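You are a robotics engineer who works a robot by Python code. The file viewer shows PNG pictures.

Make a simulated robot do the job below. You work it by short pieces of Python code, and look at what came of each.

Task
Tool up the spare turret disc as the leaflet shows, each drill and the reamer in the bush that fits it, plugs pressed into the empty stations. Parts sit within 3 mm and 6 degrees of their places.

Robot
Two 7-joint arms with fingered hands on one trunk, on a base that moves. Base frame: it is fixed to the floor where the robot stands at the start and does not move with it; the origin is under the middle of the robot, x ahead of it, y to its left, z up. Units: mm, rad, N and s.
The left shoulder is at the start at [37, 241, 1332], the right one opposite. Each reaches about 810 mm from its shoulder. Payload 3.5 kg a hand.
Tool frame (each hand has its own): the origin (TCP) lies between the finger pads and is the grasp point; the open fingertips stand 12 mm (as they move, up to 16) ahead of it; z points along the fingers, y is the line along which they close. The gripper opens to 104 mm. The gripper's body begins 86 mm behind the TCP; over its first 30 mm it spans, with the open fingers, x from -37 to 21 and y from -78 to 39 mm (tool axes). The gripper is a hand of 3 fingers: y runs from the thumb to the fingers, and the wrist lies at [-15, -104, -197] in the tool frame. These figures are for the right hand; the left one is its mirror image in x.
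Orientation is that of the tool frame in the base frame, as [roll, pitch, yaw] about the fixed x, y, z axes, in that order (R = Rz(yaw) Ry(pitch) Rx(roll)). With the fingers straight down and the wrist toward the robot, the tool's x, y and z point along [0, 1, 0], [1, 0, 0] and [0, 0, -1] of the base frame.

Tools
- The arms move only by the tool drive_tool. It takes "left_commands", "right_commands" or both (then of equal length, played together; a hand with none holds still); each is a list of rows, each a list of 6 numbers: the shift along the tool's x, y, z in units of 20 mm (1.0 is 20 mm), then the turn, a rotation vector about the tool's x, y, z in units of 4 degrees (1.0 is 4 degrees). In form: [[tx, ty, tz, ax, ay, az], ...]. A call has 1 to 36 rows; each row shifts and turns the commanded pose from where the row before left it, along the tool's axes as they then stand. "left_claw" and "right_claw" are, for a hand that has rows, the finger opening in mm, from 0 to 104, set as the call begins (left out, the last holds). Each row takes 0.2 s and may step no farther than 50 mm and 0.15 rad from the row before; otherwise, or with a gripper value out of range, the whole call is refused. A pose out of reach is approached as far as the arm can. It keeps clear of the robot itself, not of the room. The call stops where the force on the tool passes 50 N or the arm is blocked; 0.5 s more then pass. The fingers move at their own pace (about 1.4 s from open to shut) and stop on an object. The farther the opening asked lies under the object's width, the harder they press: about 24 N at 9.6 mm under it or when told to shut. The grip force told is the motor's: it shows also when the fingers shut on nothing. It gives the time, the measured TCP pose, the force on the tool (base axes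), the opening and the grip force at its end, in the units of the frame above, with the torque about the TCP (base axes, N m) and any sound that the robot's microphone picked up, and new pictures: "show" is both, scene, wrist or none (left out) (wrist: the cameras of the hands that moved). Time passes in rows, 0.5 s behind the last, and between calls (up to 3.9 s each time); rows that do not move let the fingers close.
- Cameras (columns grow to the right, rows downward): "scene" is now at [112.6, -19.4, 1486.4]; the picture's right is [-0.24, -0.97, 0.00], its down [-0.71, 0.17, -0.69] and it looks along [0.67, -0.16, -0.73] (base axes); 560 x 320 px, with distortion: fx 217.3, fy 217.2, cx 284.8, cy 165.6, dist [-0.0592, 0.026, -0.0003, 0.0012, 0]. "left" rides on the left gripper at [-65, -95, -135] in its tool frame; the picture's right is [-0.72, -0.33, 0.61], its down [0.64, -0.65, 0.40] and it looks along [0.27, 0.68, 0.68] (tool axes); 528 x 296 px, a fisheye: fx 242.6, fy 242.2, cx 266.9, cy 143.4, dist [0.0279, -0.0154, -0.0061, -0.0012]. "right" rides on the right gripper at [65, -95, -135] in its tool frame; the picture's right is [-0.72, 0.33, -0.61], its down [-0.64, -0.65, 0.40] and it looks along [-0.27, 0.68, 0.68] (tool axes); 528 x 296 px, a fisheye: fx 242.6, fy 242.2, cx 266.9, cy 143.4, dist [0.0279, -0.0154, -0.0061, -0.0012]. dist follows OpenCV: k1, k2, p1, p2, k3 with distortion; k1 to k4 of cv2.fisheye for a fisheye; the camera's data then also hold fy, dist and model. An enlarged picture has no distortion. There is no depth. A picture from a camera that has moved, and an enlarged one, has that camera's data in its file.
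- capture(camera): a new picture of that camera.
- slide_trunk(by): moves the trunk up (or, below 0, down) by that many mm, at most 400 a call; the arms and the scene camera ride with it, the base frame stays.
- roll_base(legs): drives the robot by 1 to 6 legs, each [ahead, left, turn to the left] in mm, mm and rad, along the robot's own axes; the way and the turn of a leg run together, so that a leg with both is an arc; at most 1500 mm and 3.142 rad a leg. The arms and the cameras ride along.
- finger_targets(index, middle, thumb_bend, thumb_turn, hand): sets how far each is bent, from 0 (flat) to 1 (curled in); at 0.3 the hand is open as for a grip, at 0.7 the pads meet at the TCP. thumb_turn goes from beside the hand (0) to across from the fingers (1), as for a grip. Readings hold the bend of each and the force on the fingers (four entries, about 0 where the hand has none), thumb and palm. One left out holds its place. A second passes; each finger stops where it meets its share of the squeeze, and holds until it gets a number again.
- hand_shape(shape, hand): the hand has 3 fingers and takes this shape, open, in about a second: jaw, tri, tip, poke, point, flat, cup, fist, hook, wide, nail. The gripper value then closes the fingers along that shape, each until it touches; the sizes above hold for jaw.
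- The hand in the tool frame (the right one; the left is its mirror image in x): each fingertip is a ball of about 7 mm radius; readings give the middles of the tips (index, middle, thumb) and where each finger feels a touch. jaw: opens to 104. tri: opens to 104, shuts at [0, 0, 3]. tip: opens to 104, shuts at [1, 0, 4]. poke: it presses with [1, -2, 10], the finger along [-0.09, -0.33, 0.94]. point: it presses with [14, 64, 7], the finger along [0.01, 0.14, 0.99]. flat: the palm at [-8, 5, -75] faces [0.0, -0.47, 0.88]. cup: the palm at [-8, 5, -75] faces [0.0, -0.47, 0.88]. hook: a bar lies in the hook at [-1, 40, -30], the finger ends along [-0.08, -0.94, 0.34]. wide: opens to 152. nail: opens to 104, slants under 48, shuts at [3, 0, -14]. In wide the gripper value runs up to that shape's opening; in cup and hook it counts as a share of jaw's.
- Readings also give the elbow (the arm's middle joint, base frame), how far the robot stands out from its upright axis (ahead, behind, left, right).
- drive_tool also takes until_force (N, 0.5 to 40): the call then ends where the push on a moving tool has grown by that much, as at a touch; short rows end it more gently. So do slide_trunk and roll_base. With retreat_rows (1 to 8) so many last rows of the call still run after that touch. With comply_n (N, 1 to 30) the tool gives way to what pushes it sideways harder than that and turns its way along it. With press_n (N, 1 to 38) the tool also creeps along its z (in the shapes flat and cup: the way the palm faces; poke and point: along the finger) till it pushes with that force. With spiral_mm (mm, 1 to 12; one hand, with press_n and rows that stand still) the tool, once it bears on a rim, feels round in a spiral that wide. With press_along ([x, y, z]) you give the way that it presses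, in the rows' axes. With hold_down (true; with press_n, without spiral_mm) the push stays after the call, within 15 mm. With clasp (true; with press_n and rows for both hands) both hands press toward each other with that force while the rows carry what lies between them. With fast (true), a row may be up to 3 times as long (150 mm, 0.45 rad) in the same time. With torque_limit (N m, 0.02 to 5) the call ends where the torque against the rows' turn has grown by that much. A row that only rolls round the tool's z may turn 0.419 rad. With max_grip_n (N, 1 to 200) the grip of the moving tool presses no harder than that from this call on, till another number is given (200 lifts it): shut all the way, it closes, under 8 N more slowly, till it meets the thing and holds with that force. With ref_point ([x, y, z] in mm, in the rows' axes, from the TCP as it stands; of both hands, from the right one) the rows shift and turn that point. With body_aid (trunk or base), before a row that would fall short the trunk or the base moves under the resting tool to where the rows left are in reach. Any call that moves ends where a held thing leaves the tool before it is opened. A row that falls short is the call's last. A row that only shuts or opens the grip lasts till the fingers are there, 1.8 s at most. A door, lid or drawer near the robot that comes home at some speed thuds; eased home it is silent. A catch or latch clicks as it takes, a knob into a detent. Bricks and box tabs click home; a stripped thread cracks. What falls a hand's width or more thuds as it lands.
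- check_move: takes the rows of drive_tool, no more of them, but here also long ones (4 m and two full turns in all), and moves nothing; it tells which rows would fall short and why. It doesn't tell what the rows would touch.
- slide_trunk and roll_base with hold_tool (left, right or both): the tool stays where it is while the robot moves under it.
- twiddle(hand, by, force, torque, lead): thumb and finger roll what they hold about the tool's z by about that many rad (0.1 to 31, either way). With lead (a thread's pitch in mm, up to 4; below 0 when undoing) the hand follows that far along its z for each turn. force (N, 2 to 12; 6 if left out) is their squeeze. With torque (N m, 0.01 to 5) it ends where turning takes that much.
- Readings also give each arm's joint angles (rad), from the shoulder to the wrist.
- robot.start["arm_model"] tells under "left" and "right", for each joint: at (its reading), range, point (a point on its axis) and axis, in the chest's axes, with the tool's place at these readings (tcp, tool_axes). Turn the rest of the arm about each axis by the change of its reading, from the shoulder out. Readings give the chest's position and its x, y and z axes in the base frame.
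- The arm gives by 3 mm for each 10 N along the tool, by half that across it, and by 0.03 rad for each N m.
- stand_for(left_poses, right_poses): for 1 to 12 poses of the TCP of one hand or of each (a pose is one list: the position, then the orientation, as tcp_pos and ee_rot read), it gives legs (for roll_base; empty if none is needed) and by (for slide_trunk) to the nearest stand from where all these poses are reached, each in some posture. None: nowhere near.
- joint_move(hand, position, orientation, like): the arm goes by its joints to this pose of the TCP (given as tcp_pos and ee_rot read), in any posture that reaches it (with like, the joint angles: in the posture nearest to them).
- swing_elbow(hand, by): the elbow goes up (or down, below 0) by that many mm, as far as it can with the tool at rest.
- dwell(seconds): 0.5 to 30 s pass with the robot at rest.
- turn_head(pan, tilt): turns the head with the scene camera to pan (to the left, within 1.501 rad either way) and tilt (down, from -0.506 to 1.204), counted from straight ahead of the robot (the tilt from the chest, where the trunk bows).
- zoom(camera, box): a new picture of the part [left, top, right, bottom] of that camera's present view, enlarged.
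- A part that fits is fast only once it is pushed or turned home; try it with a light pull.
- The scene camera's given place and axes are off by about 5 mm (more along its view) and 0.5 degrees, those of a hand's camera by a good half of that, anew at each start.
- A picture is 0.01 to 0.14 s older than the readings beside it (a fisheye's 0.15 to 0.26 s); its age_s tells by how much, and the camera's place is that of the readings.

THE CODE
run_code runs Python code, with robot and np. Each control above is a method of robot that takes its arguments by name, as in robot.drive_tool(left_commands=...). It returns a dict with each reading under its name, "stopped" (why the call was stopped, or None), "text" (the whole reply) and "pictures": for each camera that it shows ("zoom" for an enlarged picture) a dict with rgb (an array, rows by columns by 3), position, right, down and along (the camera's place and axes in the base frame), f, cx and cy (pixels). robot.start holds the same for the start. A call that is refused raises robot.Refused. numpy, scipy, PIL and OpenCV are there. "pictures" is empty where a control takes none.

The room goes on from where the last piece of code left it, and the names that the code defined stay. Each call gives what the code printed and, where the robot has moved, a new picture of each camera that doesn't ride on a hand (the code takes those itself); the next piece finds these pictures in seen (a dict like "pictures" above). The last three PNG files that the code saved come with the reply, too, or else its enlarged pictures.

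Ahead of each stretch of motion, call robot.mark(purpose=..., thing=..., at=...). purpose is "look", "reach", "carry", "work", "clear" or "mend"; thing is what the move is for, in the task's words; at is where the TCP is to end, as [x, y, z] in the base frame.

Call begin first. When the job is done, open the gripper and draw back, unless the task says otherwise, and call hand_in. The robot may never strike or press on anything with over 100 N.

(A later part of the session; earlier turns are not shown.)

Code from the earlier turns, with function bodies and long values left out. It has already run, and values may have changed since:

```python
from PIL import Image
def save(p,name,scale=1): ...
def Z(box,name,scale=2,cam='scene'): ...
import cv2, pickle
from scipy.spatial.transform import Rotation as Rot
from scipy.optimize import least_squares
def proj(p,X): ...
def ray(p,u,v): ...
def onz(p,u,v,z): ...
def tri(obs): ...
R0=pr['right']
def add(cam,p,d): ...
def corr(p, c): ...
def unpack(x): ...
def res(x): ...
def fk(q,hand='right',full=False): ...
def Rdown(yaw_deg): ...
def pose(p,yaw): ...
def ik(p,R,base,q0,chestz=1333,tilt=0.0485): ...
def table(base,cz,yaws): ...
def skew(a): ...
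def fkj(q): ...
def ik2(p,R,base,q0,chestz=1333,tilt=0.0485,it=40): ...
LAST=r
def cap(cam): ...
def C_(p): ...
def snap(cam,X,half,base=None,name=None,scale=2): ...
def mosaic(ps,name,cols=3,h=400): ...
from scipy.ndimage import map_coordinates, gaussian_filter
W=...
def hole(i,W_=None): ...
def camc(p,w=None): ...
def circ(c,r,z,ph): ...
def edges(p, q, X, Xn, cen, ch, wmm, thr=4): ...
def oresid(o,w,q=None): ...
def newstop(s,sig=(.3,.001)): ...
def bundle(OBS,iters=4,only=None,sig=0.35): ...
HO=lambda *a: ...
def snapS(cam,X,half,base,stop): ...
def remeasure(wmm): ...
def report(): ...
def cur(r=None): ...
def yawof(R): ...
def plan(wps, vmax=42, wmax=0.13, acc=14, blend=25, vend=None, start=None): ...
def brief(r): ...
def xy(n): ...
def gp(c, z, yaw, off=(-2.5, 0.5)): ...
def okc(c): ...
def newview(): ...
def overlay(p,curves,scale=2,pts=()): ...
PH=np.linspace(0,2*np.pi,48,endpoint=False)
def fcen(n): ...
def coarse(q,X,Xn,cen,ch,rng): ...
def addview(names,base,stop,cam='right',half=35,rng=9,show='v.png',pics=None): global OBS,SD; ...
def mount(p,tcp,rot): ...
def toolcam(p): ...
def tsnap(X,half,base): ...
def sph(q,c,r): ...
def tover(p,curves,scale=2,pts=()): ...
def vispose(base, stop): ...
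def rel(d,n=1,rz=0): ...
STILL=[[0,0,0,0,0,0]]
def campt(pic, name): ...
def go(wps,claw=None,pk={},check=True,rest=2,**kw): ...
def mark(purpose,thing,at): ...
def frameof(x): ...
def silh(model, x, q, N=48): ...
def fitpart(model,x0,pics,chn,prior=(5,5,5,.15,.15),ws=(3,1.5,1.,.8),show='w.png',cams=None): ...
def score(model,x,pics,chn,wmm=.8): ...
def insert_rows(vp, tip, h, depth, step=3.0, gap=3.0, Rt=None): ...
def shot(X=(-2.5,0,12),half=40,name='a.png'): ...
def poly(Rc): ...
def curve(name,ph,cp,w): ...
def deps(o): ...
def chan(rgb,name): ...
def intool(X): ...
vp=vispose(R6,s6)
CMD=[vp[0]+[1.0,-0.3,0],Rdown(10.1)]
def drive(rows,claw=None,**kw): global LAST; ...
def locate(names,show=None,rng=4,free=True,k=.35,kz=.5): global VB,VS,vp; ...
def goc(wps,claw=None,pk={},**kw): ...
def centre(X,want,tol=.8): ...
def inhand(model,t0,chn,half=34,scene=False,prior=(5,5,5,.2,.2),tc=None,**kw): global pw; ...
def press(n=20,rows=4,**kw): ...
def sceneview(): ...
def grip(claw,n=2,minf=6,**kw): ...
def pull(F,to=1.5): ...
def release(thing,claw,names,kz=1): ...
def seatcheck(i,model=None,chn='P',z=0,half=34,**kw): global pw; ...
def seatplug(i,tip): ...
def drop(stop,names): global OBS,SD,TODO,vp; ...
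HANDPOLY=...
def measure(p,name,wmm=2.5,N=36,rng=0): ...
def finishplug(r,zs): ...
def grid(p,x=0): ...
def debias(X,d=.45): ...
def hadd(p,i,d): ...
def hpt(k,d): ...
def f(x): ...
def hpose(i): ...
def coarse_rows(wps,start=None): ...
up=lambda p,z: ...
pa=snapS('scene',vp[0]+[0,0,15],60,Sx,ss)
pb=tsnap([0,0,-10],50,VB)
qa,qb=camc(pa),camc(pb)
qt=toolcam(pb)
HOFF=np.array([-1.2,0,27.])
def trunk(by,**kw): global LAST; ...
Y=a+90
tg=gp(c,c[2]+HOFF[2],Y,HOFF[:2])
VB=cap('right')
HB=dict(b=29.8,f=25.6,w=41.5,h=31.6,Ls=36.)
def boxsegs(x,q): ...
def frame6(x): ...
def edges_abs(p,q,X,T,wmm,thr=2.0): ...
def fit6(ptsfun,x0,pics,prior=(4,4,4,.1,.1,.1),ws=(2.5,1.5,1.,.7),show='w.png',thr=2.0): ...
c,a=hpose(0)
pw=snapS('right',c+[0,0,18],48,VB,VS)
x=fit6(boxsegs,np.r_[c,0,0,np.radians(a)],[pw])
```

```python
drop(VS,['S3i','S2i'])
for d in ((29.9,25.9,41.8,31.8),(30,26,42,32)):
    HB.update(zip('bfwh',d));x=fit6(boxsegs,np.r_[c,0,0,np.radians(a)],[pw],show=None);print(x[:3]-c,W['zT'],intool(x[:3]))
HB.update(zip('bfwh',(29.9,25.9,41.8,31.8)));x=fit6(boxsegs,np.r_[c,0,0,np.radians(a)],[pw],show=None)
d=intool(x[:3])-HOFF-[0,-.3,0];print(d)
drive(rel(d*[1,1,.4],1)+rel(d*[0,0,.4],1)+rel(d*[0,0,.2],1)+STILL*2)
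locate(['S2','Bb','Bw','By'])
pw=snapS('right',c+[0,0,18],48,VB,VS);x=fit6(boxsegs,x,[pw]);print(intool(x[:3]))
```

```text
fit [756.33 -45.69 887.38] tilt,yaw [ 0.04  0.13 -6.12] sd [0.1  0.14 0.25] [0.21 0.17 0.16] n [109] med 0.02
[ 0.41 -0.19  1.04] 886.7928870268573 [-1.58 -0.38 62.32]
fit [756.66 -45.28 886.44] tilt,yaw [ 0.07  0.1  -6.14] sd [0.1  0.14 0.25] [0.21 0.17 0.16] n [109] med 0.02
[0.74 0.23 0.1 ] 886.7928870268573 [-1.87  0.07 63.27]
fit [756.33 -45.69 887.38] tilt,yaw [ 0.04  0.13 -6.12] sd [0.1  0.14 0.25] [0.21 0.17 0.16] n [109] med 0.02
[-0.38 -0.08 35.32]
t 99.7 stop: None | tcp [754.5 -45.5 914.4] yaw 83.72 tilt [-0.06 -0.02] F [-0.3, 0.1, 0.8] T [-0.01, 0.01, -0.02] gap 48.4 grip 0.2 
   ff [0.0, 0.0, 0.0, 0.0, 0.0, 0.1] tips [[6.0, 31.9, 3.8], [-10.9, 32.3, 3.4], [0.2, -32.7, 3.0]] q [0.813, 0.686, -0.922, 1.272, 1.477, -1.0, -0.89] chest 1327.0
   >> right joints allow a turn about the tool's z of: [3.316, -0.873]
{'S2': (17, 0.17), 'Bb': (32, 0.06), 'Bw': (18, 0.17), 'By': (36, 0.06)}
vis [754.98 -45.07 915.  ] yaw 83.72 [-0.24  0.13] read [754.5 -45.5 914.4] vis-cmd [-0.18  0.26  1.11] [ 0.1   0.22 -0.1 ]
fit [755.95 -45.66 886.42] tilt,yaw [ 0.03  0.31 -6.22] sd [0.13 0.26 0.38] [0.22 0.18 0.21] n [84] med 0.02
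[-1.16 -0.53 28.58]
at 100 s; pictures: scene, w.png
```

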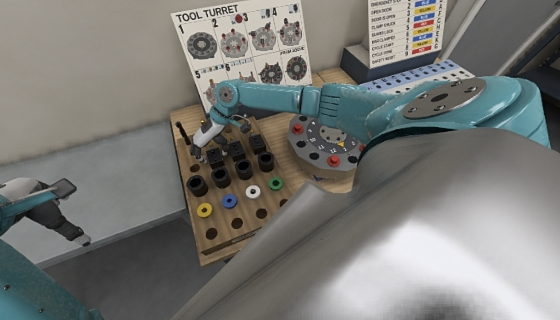

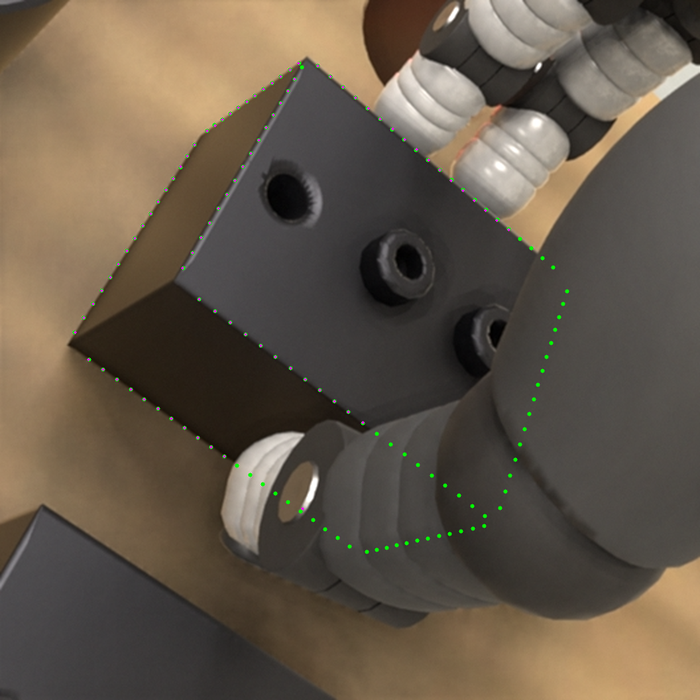

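```python
HB.update(zip('bfwh',(29.95,25.95,41.9,31.9)))
drive(rel([0,0,1.5]))
assert grip(0,minf=12)
mark('carry','turning tool holder',gp(hole(6),W['zD']+27,Y-30,HOFF[:2]))
goc([(CMD[0]+[0,0,72],CMD[1])],pk=dict(acc=5,vmax=22,vend=12))
locate(['S2','Bb','Bw','By']);save(VB,'a.png',2)
c0=vp[0]+vp[1]@HOFF;pw=snapS('right',c0,58,VB,VS);save(pw,'b.png',2)
x=fit6(boxsegs,np.r_[c0,0,0,np.radians(a)],[pw]);print(intool(x[:3]))
```

```text
t 100.3 stop: None | tcp [754.6 -45.1 912.6] yaw 83.66 tilt [-0.06 -0.02] F [0.1, -0.8, -0.6] T [0.02, 0.0, -0.03] gap 48.4 grip 0.0 
   ff [0.0, 0.0, 0.0, 0.0, 0.1, 0.1] tips [[6.0, 31.9, 3.8], [-10.9, 32.3, 3.4], [0.2, -32.7, 3.0]] q [0.812, 0.684, -0.922, 1.267, 1.477, -0.998, -0.894] chest 1327.0
   >> right joints allow a turn about the tool's z of: [3.316, -0.873]
t 101.7 stop: None | tcp [754.5 -45.5 912.4] yaw 83.66 tilt [-0.05  0.1 ] F [-0.4, -1.0, 0.2] T [0.06, 0.01, -0.01] gap 34.2 grip 23.9 
   ff [14.7, 7.3, 0.0, 0.0, 22.9, 0.0] tips [[5.9, 25.4, 4.5], [-11.2, 26.5, 4.0], [-0.7, -25.3, 2.5]] q [0.812, 0.684, -0.92, 1.267, 1.478, -0.998, -0.895] chest 1327.0
   >> right joints allow a turn about the tool's z of: [3.316, -0.873]
touch [[5.5, 20.6, 4.2], [-11.2, 20.4, 3.7], [0.3, -20.9, 3.1]]
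8 rows
t 103.4 stop: None | tcp [754.9 -44.3 984.4] yaw 83.78 tilt [-0.4   0.01] F [-1.1, 0.9, -8.5] T [-0.01, 0.02, -0.04] gap 33.3 grip 23.9 
   ff [14.2, 7.0, 0.0, 0.0, 21.1, 0.1] tips [[5.9, 25.4, 4.5], [-11.2, 26.5, 4.0], [-0.7, -25.3, 2.5]] q [0.892, 0.757, -0.89, 1.436, 1.471, -1.115, -0.737] chest 1327.3
   >> right joints allow a turn about the tool's z of: [2.269, -1.222]
{'S2': (18, 0.06), 'Bb': (33, 0.06), 'Bw': (21, 0.16), 'By': (36, 0.04)}
vis [755.25 -44.84 984.65] yaw 83.70 [-0.21  0.12] read [754.9 -44.3 984.4] vis-cmd [ 0.15  0.4  -0.29] [ 0.08  0.16 -0.11]
fit [756.07 -44.01 956.55] tilt,yaw [-0.27  0.83 -6.09] sd [0.14 0.27 0.37] [0.26 0.2  0.23] n [82] med 0.02
[-0.83  0.87 28.11]
at 103 s; pictures: scene, a.png, b.png, w.png
```

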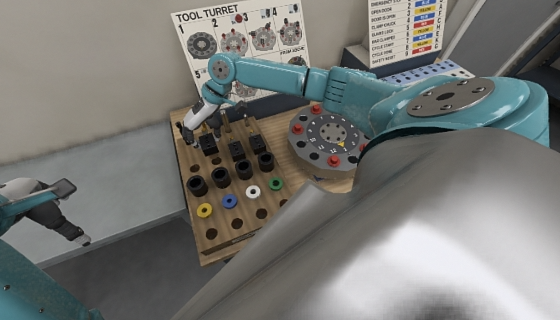

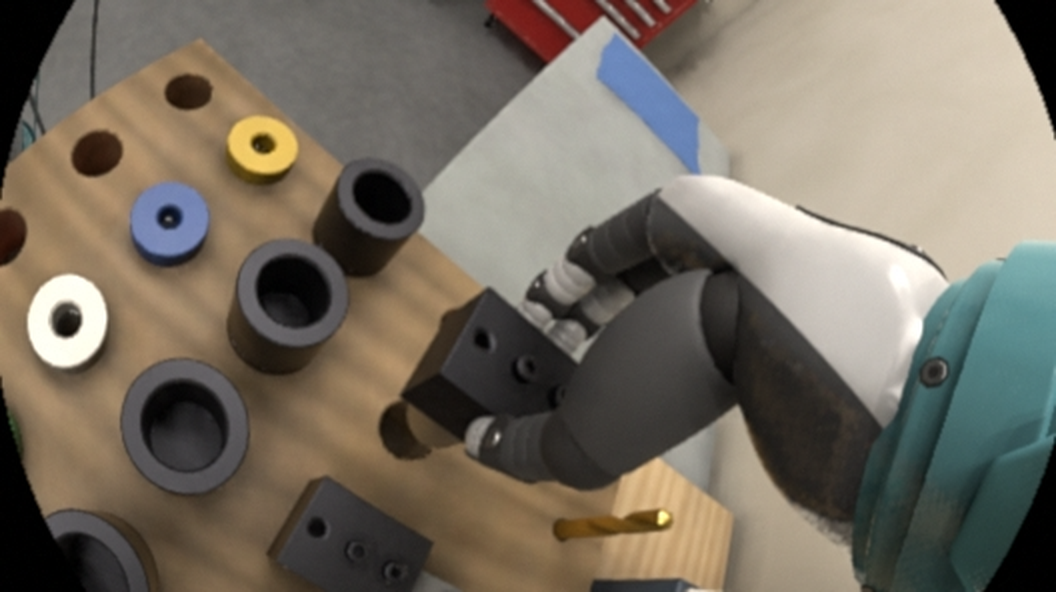

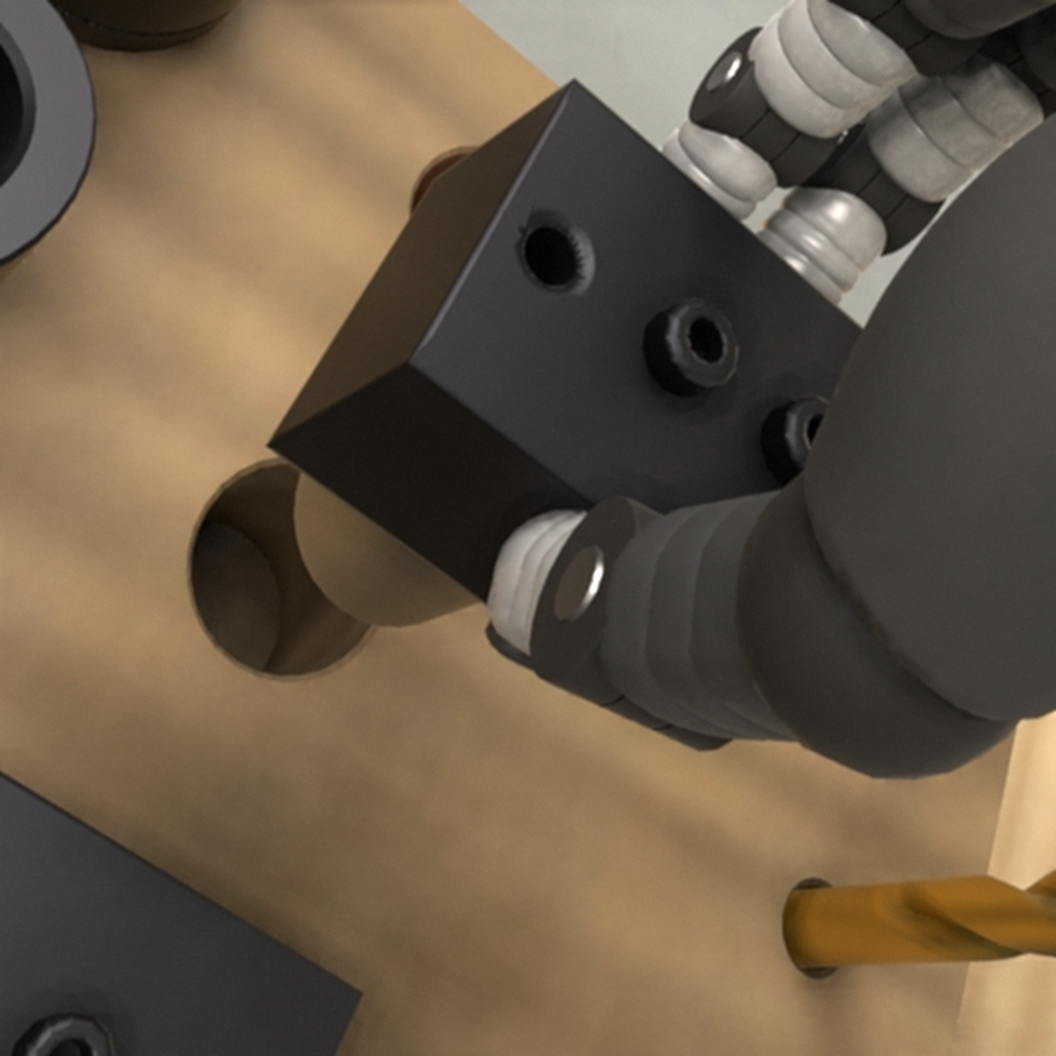

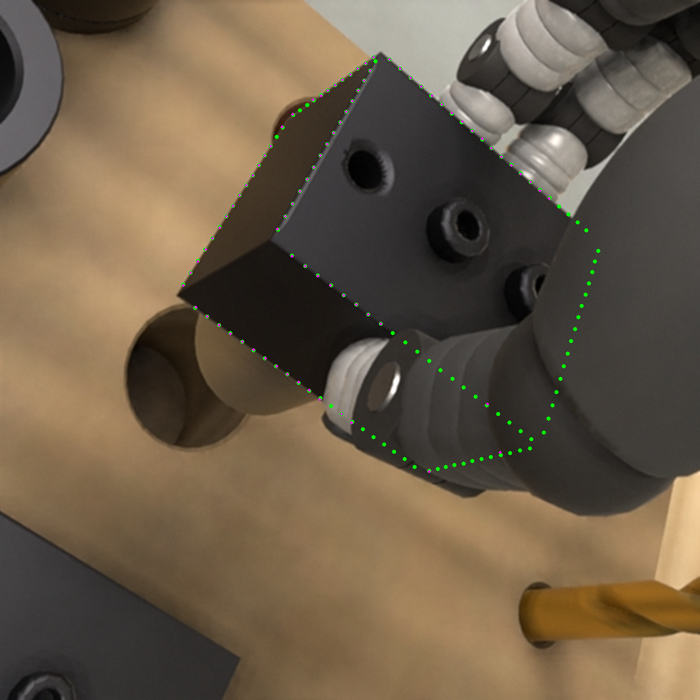

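```python
c,R=frame6(x);q=camc(pw)
pts=[(294,520),(305,565),(340,608),(390,626),(440,617)]
def dist_to(Ls,r):
    U=proj(q,circ([0,0],r,-Ls,np.linspace(0,6.283,720))@R.T+c)*2+.5
    cen=U.mean(0);o=[]
    for p_ in pts[:4]:
        k=np.linalg.norm(U-p_,axis=1).argmin();o.append(np.linalg.norm(U[k]-p_)*np.sign(np.linalg.norm(p_-cen)-np.linalg.norm(U[k]-cen)))
    return np.array(o)
for Ls in (34,36,38,40,42): print(Ls,dist_to(Ls,15))
Image.fromarray(overlay(pw,[circ([0,0],15,-40,PH)@R.T+c])[350:750,150:650]).resize((1000,800),Image.LANCZOS).save('a.png')
```

```text
34 [16.62 18.74 16.95 10.01]
36 [ 9.57 11.27 10.37  6.12]
38 [2.69 3.91 4.   2.75]
40 [-4.1  -3.41 -2.19 -0.07]
42 [-10.7  -10.56  -8.03  -2.17]
at 103 s; pictures: a.png
```

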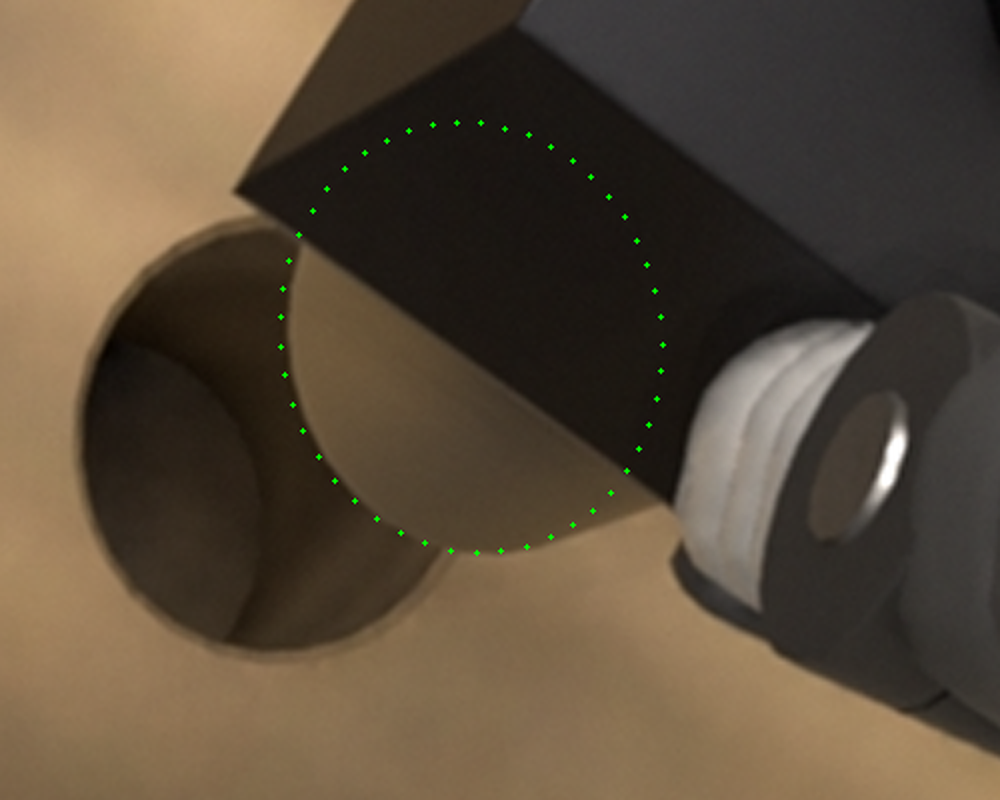

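```python
HB['Ls']=40.
def boxshank(x,q):
    S=boxsegs(x,q);c,R=frame6(x);cp=R.T@(q['position']-c);ph=np.arctan2(cp[1],cp[0])+np.linspace(-1.45,1.45,25)
    X=circ([0,0],14.95,-39.,ph);t=(0-X[:,2])/(cp[2]-X[:,2]);Y=X+(cp-X)*t[:,None]
    k=~((Y[:,0]>-HB['b']-1)&(Y[:,0]<HB['f']+1)&(np.abs(Y[:,1])<HB['w']/2+1))
    return np.r_[S,np.c_[X,-np.sin(ph),np.cos(ph),0*ph][k]]
def held(x):
    c,R=frame6(x) if len(x)==6 else frameof(x);return vp[1].T@(c-vp[0]),vp[1].T@R
def toolfor(IH,c,R):
    Rt=R@IH[1].T;return c-Rt@IH[0],Rt
def stR(i): return Rot.from_euler('z',W['a0']+(i-1)*np.pi/6).as_matrix()
x=fit6(boxshank,x,[pw],show=None,ws=(1,.7));IH=held(x)
tg,Rt=toolfor(IH,hole(6)+[0,0,45],stR(6));print(tg,yawof(Rt))
print(robot.check_move(right_commands=coarse_rows([(up(CMD[0],1030),84),(up(tg,1030),yawof(Rt)),(up(tg,946),yawof(Rt))]))['text'])
goc([(up(CMD[0],1032),CMD[1]),(up(tg,1032),Rt),(tg,Rt)],pk=dict(blend=24,acc=9,vmax=36,vend=7))
locate(HO(5,8,10,11)+['ring'],show='v.png')
def holder_inhand():
    global pw,IH
    c0=vp[0]+vp[1]@IH[0];R_=vp[1]@IH[1];pw=snapS('right',c0,56,VB,VS)
    yw=np.arctan2(R_[1,0],R_[0,0]);rv=Rot.from_matrix(R_@Rot.from_euler('z',-yw).as_matrix()).as_rotvec()
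    x=fit6(boxshank,np.r_[c0,rv[:2],yw],[pw]);IH=held(x);print('in tool',IH[0]);return x
x=holder_inhand();c,R=frame6(x);print(hole(6)-(c+R@[0,0,-40]),np.degrees(Rot.from_matrix(stR(6)@R.T).as_rotvec()))
```

```text
fit [756.05 -44.16 956.69] tilt,yaw [-0.44  0.77 -6.12] sd [0.12 0.19 0.33] [0.15 0.12 0.22] n [101] med 0.03
[ 737.14 -497.76  995.52] 53.72381460367423
every row is in reach
right fingertips at the last pose, as now bent (base frame): [[747.0, -475.0, 943.0], [762.0, -484.0, 943.0], [723.0, -519.0, 944.0]]
21 rows
t 108.3 stop: None | tcp [ 737.5 -497.9  996.9] yaw 54.05 tilt [ 0.76 -0.22] F [0.7, 0.0, -8.3] T [0.04, -0.04, 0.0] gap 32.9 grip 23.5 
   ff [14.3, 7.0, 0.0, 0.1, 21.3, 0.0] tips [[5.9, 25.4, 4.5], [-11.2, 26.5, 4.0], [-0.7, -25.3, 2.5]] q [0.384, 1.457, -0.686, 0.908, 2.403, -1.094, -1.538] chest 1326.9
   >> right joints allow a turn about the tool's z of: [1.571, -0.349]
{'h5': (29, 0.09), 'h8': (28, 0.09), 'h10': (25, 0.07), 'h11': (28, 0.04), 'ring': (96, 0.07)}
vis [ 738.75 -498.19  996.28] yaw 54.14 [ 0.71 -0.12] read [ 737.5 -497.9  996.9] vis-cmd [ 1.61 -0.43  0.76] [-0.33  0.05  0.41]
fit [ 740.09 -497.7   967.44] tilt,yaw [  1.24   1.36 -35.27] sd [0.25 0.19 0.4 ] [0.26 0.19 0.28] n [95] med 0.07
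in tool [-0.48  1.03 28.85]
[-0.52 -0.75 -4.85] [-1.25 -1.35 -0.83]
at 108 s; pictures: scene, v.png, w.png
```

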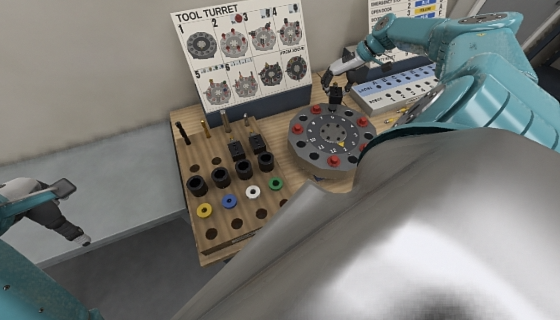

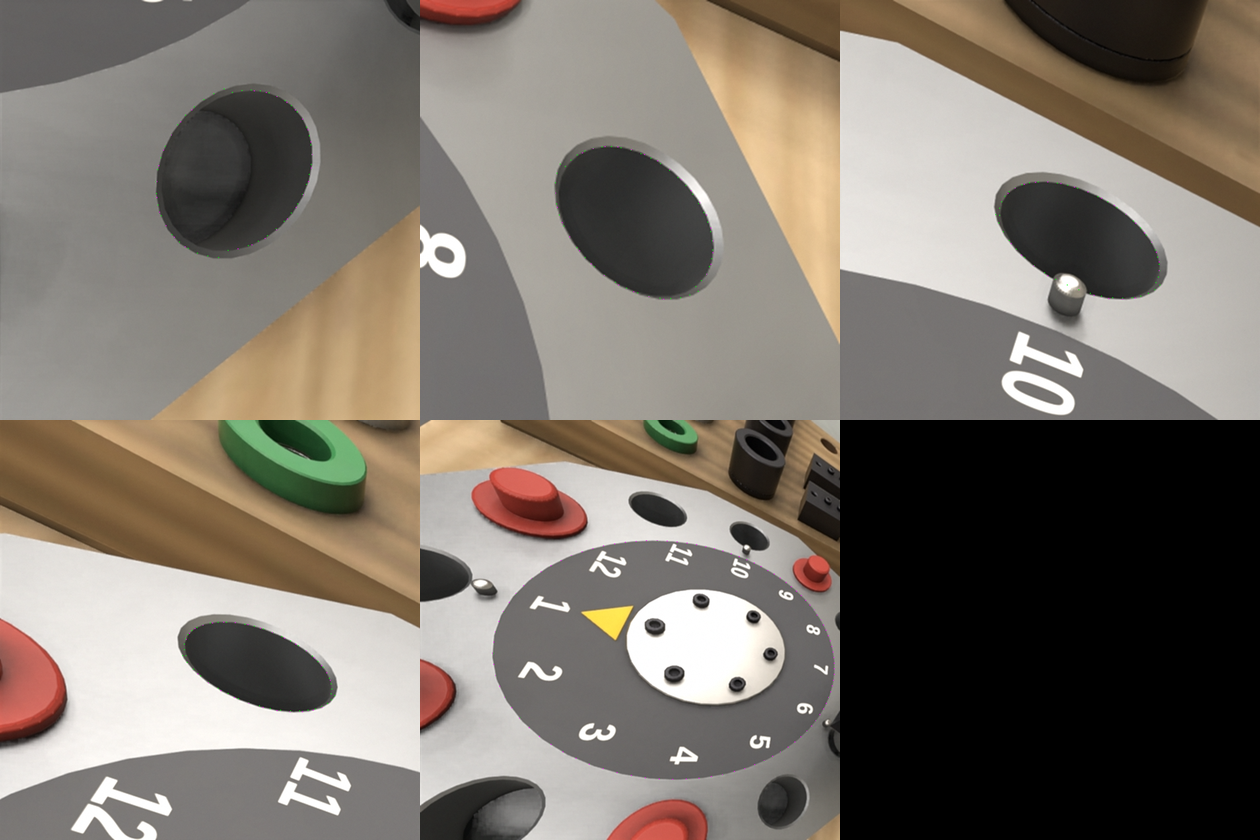

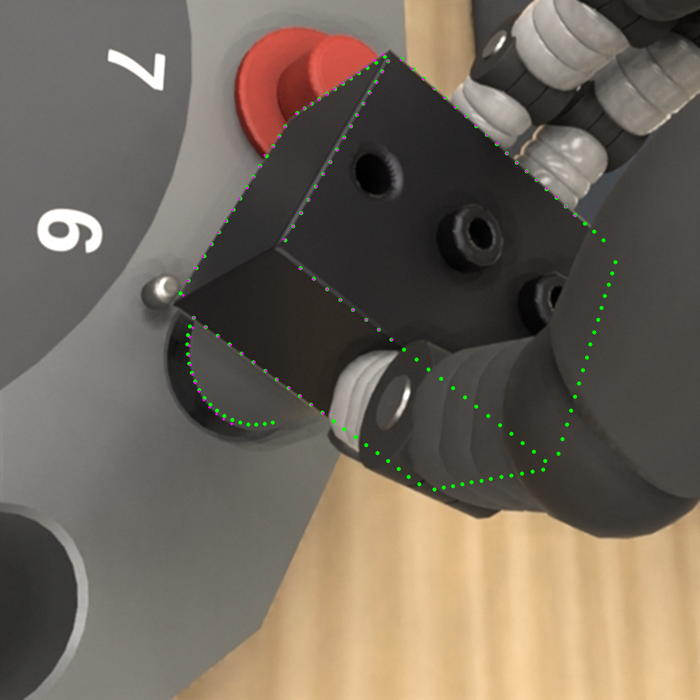

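```python
FREE=[1,8,10,11,5]
Sx,ss=sceneview();ps_=snapS('scene',c+[0,0,-3],60,Sx,ss)
x=fit6(boxshank,x,[pw,ps_],ws=(1.5,1,.7));IH=held(x);c,R=frame6(x);print(IH[0],hole(6)-(c+R@[0,0,-40]),np.degrees(Rot.from_matrix(stR(6)@R.T).as_rotvec()))
```

```text
{'h1': (29, 0.05), 'h8': (29, 0.07), 'h10': (29, 0.07), 'h11': (28, 0.05), 'h5': (28, 0.08), 'ring': (95, 0.04)}
fit [ 739.42 -498.45  968.58] tilt,yaw [ -0.03   0.5  -35.66] sd [0.07 0.07 0.09] [0.18 0.12 0.16] n [86, 141] med 0.11
[-0.38  0.03 27.7 ] [-0.45  0.88 -5.97] [ 0.03 -0.5  -0.44]
at 108 s; pictures: w.png
```

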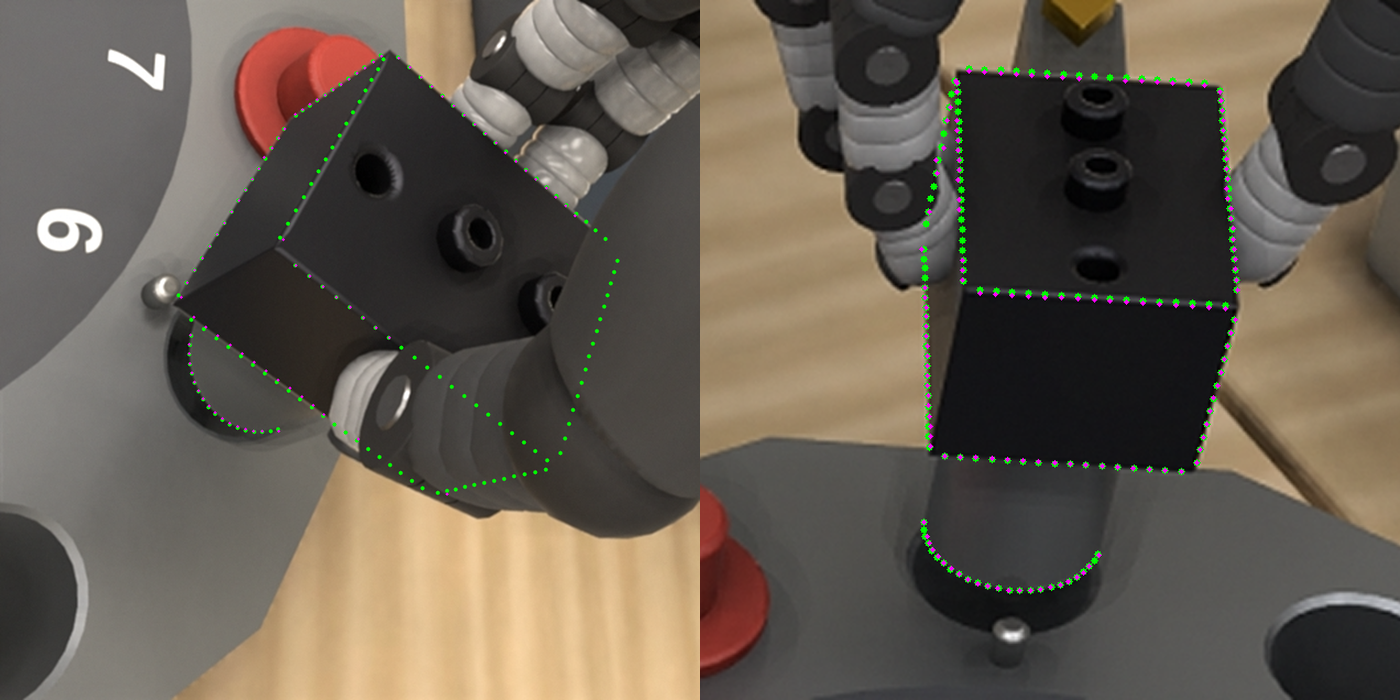

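```python
def lower(IH,cT,RT,L,extra=2.,step=4.,gap=2.5,bias=(0,0,0),**kw):
    # part origin to cT (seated); its lower end is L under the origin
    a,Rt=toolfor(IH,cT+[0,0,L+gap]+np.array(bias),RT)
    rows=plan([(a,Rt)],vmax=4,wmax=.02,acc=3,start=vp)
    D=L+gap+extra;d=Rt.T@np.array([0,0,-1.]);rows+=rel(d*6,3)+rel(d*(D-6),int(np.ceil((D-6)/step)))
    zs=a[2]-L-gap;r=drive(rows,**kw);print('above seat',cur()[0][2]-zs);return r,zs
r,zs=lower(IH,hole(6),stR(6),40,bias=(.2,0,0),until_force=8)
b,p=shot((-1,0,28),58)
```

```text
t 111.6 stop: None | tcp [ 736.4 -496.4  949.4] yaw 53.60 tilt [ 1.22 -0.08] F [0.0, -0.9, -6.0] T [0.01, -0.01, 0.0] gap 32.9 grip 24.1 
   ff [14.1, 7.1, 0.1, 0.0, 22.5, 0.1] tips [[5.9, 25.4, 4.5], [-11.2, 26.5, 4.0], [-0.7, -25.3, 2.5]] q [0.375, 1.346, -0.681, 0.803, 2.384, -1.07, -1.618] chest 1327.0
   >> right joints allow a turn about the tool's z of: [1.222, -0.175]
above seat -0.8999700060576288
at 112 s; pictures: scene, a.png
```

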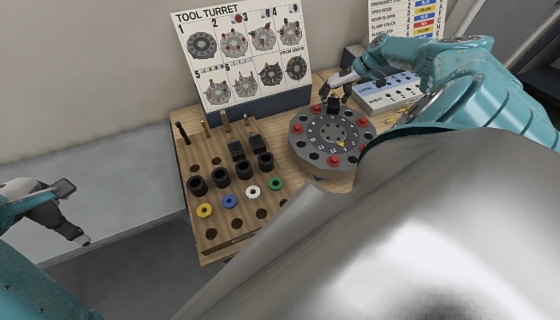

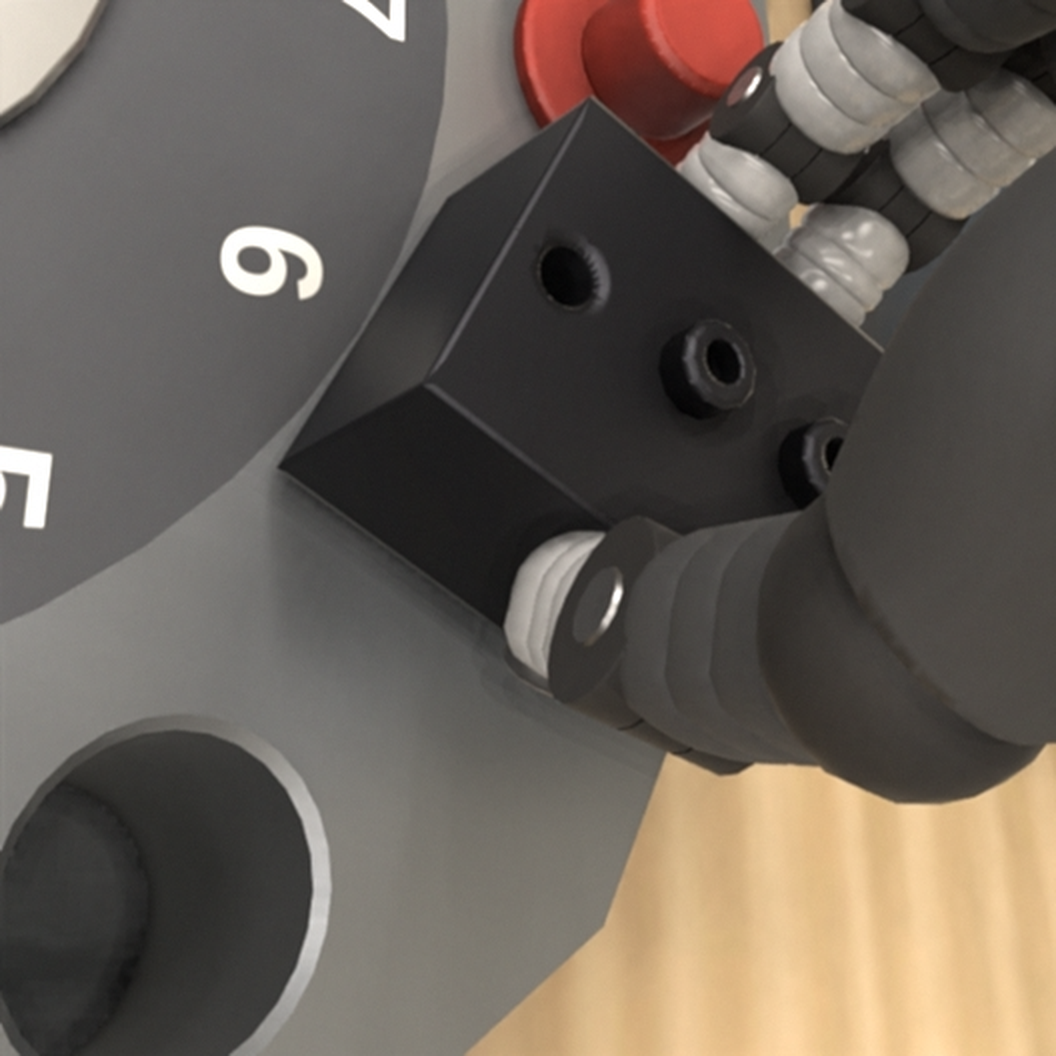

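```python
mark('work','turning tool holder',cur()[0])
r=drive(rel([0,0,6],2)+STILL)
assert r['right_ft_force'][2]>-1
def holder_seat(i):
    global pw
    pw=snapS('right',hole(i)+[0,0,12],52,VB,VS);pics=[pw]
    x=fit6(boxsegs,np.r_[hole(i),0,0,W['a0']+(i-1)*np.pi/6],pics,prior=(1,1,3,.05,.05,.1));print('seat',x[:3]-hole(i),'yaw err',np.degrees(x[5]-W['a0']-(i-1)*np.pi/6))
mark('clear','turning tool holder',cur()[0]+[0,0,75])
r=drive(rel([0,0,-3],1)+STILL,claw=52);locate(HO(5,8,10,11)+['ring'],kz=1,k=.5);holder_seat(6)
```

```text
t 112.4 stop: None | tcp [ 736.4 -496.6  949.9] yaw 53.48 tilt [ 1.35 -0.1 ] F [-3.4, -2.2, 3.4] T [-0.03, 0.07, 0.03] gap 32.9 grip 24.1 
   ff [13.9, 7.1, 0.1, 0.0, 25.0, 0.1] tips [[5.9, 25.4, 4.5], [-11.2, 26.5, 4.0], [1.1, -25.9, 3.0]] q [0.389, 1.332, -0.681, 0.78, 2.37, -1.08, -1.621] chest 1327.3
   >> right joints allow a turn about the tool's z of: [0.698, -0.175]
t 114.0 stop: None | tcp [ 737.6 -497.9  947.2] yaw 53.54 tilt [1.17 0.04] F [-0.2, 0.8, -0.8] T [-0.02, -0.06, 0.0] gap 51.5 grip 0.1 
   ff [0.1, 0.1, 0.0, 0.0, 0.0, 0.0] tips [[6.2, 33.9, 5.3], [-11.7, 32.9, 3.7], [-0.2, -34.4, 3.4]] q [0.389, 1.325, -0.679, 0.771, 2.368, -1.084, -1.628] chest 1326.1
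   >> right joints allow a turn about the tool's z of: [1.396, -0.175]
{'h5': (29, 0.06), 'h8': (28, 0.14), 'h10': (26, 0.12), 'h11': (28, 0.06), 'ring': (90, 0.04)}
vis [ 737.58 -496.85  946.99] yaw 53.65 [1.35 0.16] read [ 737.6 -497.9  947.2] vis-cmd [ 0.62 -0.03  2.07] [-0.02 -0.09  0.3 ]
fit [ 739.12 -497.24  921.8 ] tilt,yaw [  0.27  -0.07 323.91] sd [0.28 0.2  0.44] [0.27 0.26 0.27] n [84] med 0.05
seat [ 0.3   0.57 -0.67] yaw err 0.017040356769637076
at 114 s; pictures: scene, w.png
```

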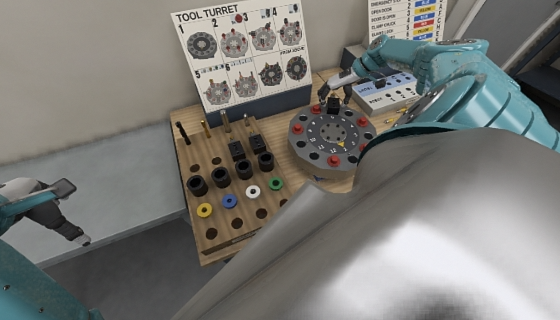

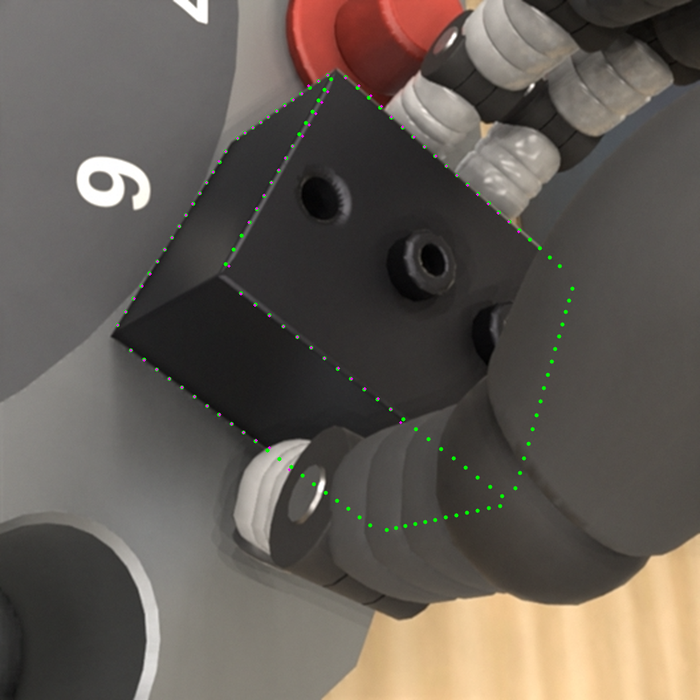

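```python
trunk(75)
c,a=hpose(1);c[2]=W['zT'];Y=a+90;tg=gp(c,c[2]+HOFF[2],Y,(-1.2,-.3));mark('reach','turning tool holder',tg)
goc([(up(tg,985),Y),(up(tg,935),Y)],claw=49,pk=dict(blend=25))
locate(['S3','S2','Bb','Bw','Bg'],kz=1,k=.5,show='v.png')
pw=snapS('right',c+[0,0,18],48,VB,VS);x=fit6(boxsegs,np.r_[c,0,0,np.radians(a)],[pw]);print(x[:3]-c,intool(x[:3]))
```

```text
t 115.5 stop: None | tcp [ 736.8 -497.1 1019.6] yaw 53.54 tilt [1.17 0.04] F [-0.4, 0.0, -0.3] T [-0.02, 0.03, 0.05] gap 51.7 grip 0.0 
   ff [0.1, 0.1, 0.0, 0.0, 0.0, 0.0] tips [[6.2, 33.9, 5.3], [-11.7, 32.9, 3.7], [-0.2, -34.4, 3.4]] q [0.272, 1.107, -0.014, 0.709, 1.754, -1.292, -1.527] chest 1402.5
15 rows
t 118.6 stop: None | tcp [ 745.9 -116.2  933.8] yaw 83.72 tilt [-0.26 -0.24] F [0.0, 0.4, -0.8] T [0.01, -0.03, 0.01] gap 48.3 grip 0.0 
   ff [0.0, 0.1, 0.0, 0.1, 0.1, 0.0] tips [[6.7, 32.3, 3.8], [-10.8, 30.7, 3.9], [0.1, -32.1, 2.7]] q [0.538, 0.581, -0.476, 1.107, 1.318, -1.154, -1.204] chest 1402.5
   >> right joints allow a turn about the tool's z of: [3.491, -0.698]
{'S3': (18, 0.04), 'S2': (15, 0.13), 'Bb': (34, 0.06), 'Bw': (30, 0.05), 'Bg': (36, 0.06)}
vis [ 745.48 -115.83  934.5 ] yaw 83.71 [-0.27 -0.04] read [ 745.9 -116.2  933.8] vis-cmd [-1.65  0.82 -0.5 ] [-0.04  0.27 -0.13]
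fit [ 747.87 -116.95  885.95] tilt,yaw [ 0.11  0.31 -6.2 ] sd [0.12 0.2  0.33] [0.23 0.17 0.18] n [95] med 0.02
[-0.42  0.12 -1.11] [-2.72 -0.8  48.54]
at 119 s; pictures: scene, v.png, w.png
```

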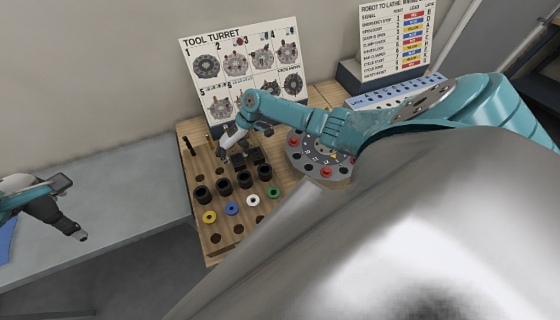

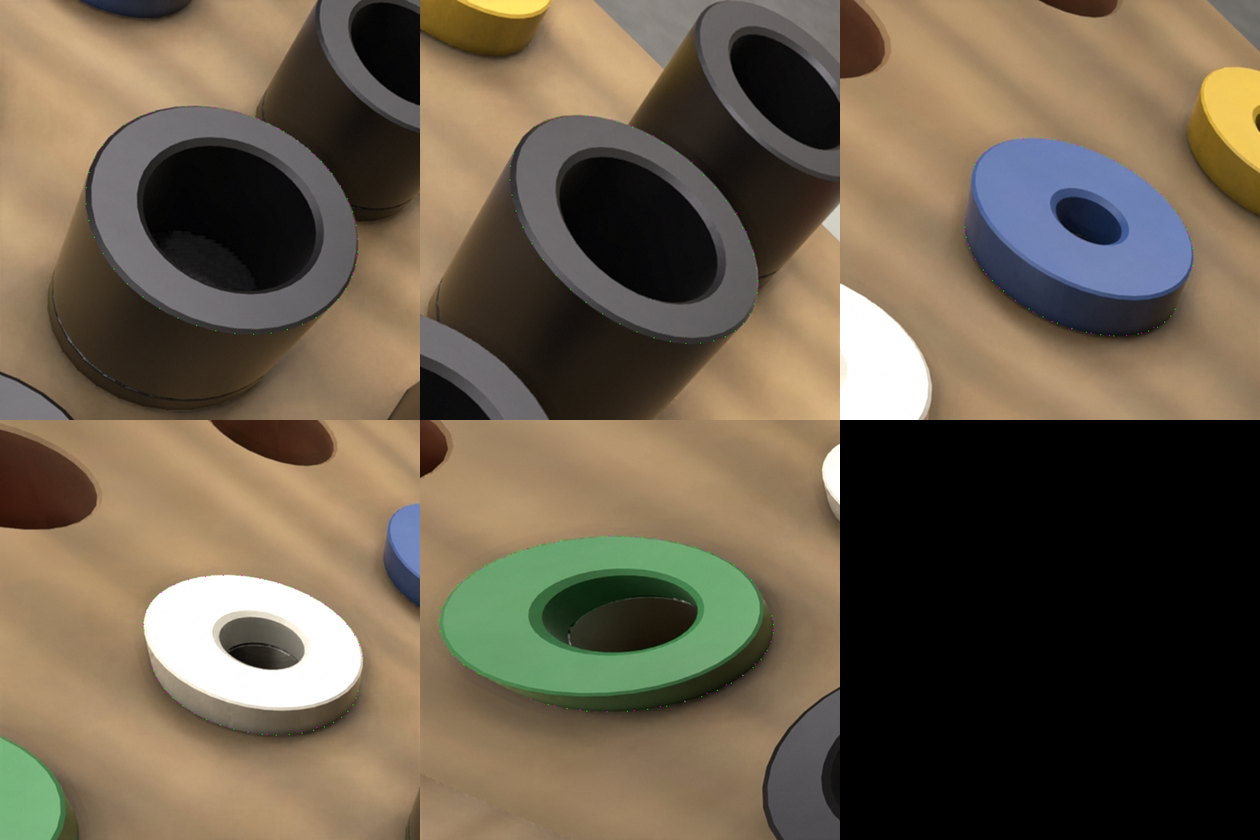

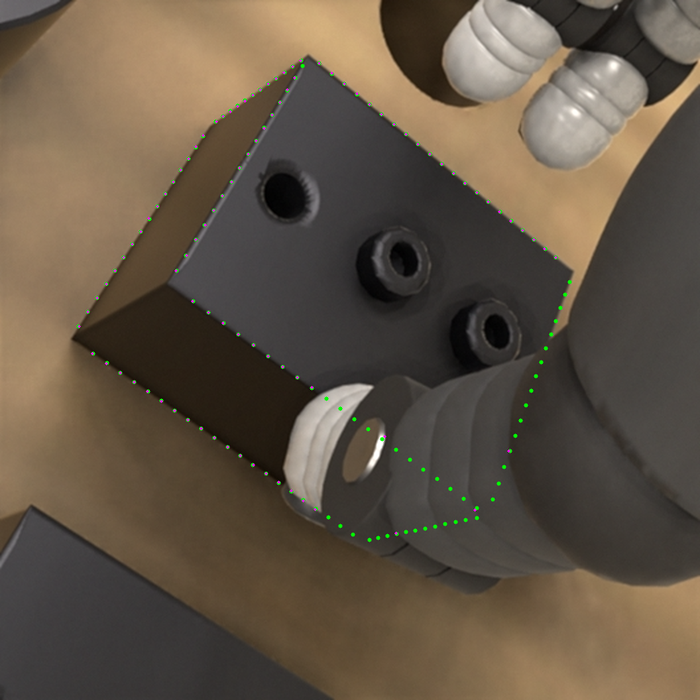

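```python
d=intool(np.r_[x[:2],W['zT']-.4])-HOFF-[0,-.3,0];print(d)
drive(rel(d*[1,1,.4],1)+rel(d*[0,0,.4],1)+rel(d*[0,0,.2],1))
assert grip(0,minf=12)
mark('carry','turning tool holder',gp(hole(1),W['zD']+27,Y-180,HOFF[:2]))
goc([(CMD[0]+[0,0,85],CMD[1])],pk=dict(acc=6,vmax=24,vend=14),rest=1)
locate(['S3','Bb','Bw','Bg'])
IH=(HOFF+[0,.5,.8],vp[1].T@Rot.from_euler('z',a,degrees=True).as_matrix());x=holder_inhand()
tg,Rt=toolfor(IH,hole(1)+[0,0,45],stR(1));print(tg,yawof(Rt))
wps=[(up(CMD[0],1028),Rdown(78)),([650,-300,1028],-6),(up(tg,1028),Rt),(tg,Rt)]
rows=plan(wps,start=CMD,blend=24,acc=12,vmax=40,wmax=.145,vend=7);print(len(rows))
print(robot.check_move(right_commands=rows[:36])['text'])
print(robot.check_move(right_commands=coarse_rows([(w[0],w[1] if np.isscalar(w[1]) else yawof(w[1])) for w in wps]+[(up(tg,943),yawof(Rt))]))['text'])
```

```text
[-1.52 -0.5  20.77]
t 119.6 stop: None | tcp [ 747.2 -117.3  911.4] yaw 83.72 tilt [-0.26 -0.24] F [0.1, -0.5, 0.3] T [0.0, -0.03, 0.02] gap 48.3 grip 0.2 
   ff [0.1, 0.0, 0.1, 0.0, 0.1, 0.0] tips [[6.7, 32.3, 3.8], [-10.8, 30.7, 3.9], [0.1, -32.1, 2.7]] q [0.553, 0.541, -0.478, 0.997, 1.323, -1.124, -1.288] chest 1402.5
   >> right joints allow a turn about the tool's z of: [3.316, -0.524]
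t 121.5 stop: None | tcp [ 747.1 -117.4  911.4] yaw 83.84 tilt [-0.26 -0.24] F [-1.7, -0.9, -0.4] T [0.01, -0.02, 0.04] gap 33.6 grip 24.2 
   ff [14.1, 7.7, 0.0, 0.0, 23.7, 0.0] tips [[5.3, 24.9, 4.5], [-11.9, 25.3, 3.7], [-0.8, -26.6, 2.6]] q [0.553, 0.541, -0.478, 0.995, 1.323, -1.126, -1.288] chest 1402.5
   >> right joints allow a turn about the tool's z of: [3.316, -0.524]
touch [[5.8, 21.3, 4.3], [-11.9, 21.5, 3.5], [0.5, -20.8, 3.2]]
7 rows
t 123.2 stop: None | tcp [ 747.4 -118.5  998.1] yaw 83.72 tilt [-0.31 -0.23] F [0.9, 0.2, -9.5] T [0.0, 0.04, 0.02] gap 33.3 grip 23.9 
   ff [14.3, 7.3, 0.0, 0.1, 21.4, 0.1] tips [[5.3, 24.9, 4.5], [-11.9, 25.3, 3.7], [-0.8, -26.6, 2.6]] q [0.559, 0.665, -0.449, 1.306, 1.321, -1.264, -1.038] chest 1402.4
   >> right joints allow a turn about the tool's z of: [3.84, -1.047]
{'S3': (18, 0.18), 'Bb': (34, 0.06), 'Bw': (32, 0.04), 'Bg': (33, 0.13)}
vis [ 749.03 -118.06  999.02] yaw 83.74 [-0.4  -0.06] read [ 747.4 -118.5  998.1] vis-cmd [ 1.3  -1.16  0.3 ] [-0.05  0.36 -0.07]
fit [ 749.31 -117.86  971.79] tilt,yaw [-0.22  1.3  -6.77] sd [0.12 0.21 0.36] [0.15 0.14 0.22] n [102] med 0.04
in tool [-0.44  0.28 27.23]
[ 523.14 -413.98  994.7 ] -95.58629350825062
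26
every row is in reach
right fingertips at the last pose, as now bent (base frame): [[526.0, -439.0, 989.0], [509.0, -437.0, 989.0], [526.0, -388.0, 990.0]]
every row is in reach
right fingertips at the last pose, as now bent (base frame): [[526.0, -439.0, 937.0], [509.0, -438.0, 937.0], [526.0, -388.0, 938.0]]
at 123 s; pictures: scene, w.png
```

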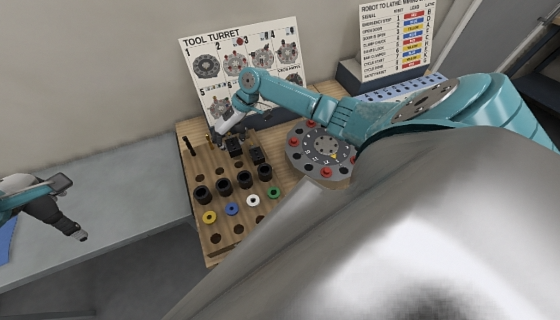

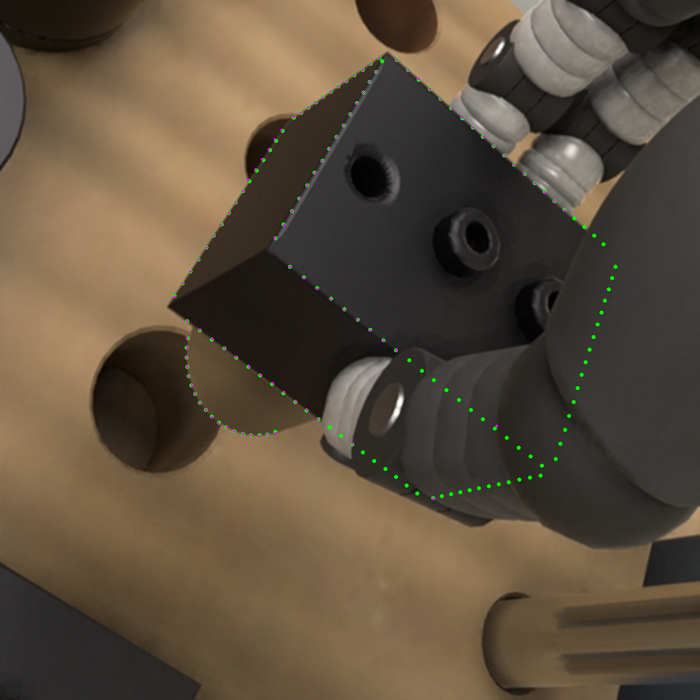

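```python
drive(rows+STILL*2)
VB=cap('right');save(VB,'a.png',2)
```

```text
t 128.8 stop: None | tcp [ 523.8 -412.2  994.6] yaw -95.38 tilt [-0.78 -0.36] F [0.3, -0.2, -8.2] T [0.01, -0.03, 0.02] gap 33.2 grip 23.8 
   ff [13.8, 8.0, 0.1, 0.0, 21.8, 0.1] tips [[5.3, 24.9, 4.5], [-11.5, 25.3, 4.7], [-0.8, -26.6, 2.6]] q [-0.283, 0.106, 0.529, 2.192, -0.435, -1.909, 1.347] chest 1402.7
   >> right joints allow a turn about the tool's z of: [3.316, -5.411]
at 129 s; pictures: scene, a.png
```

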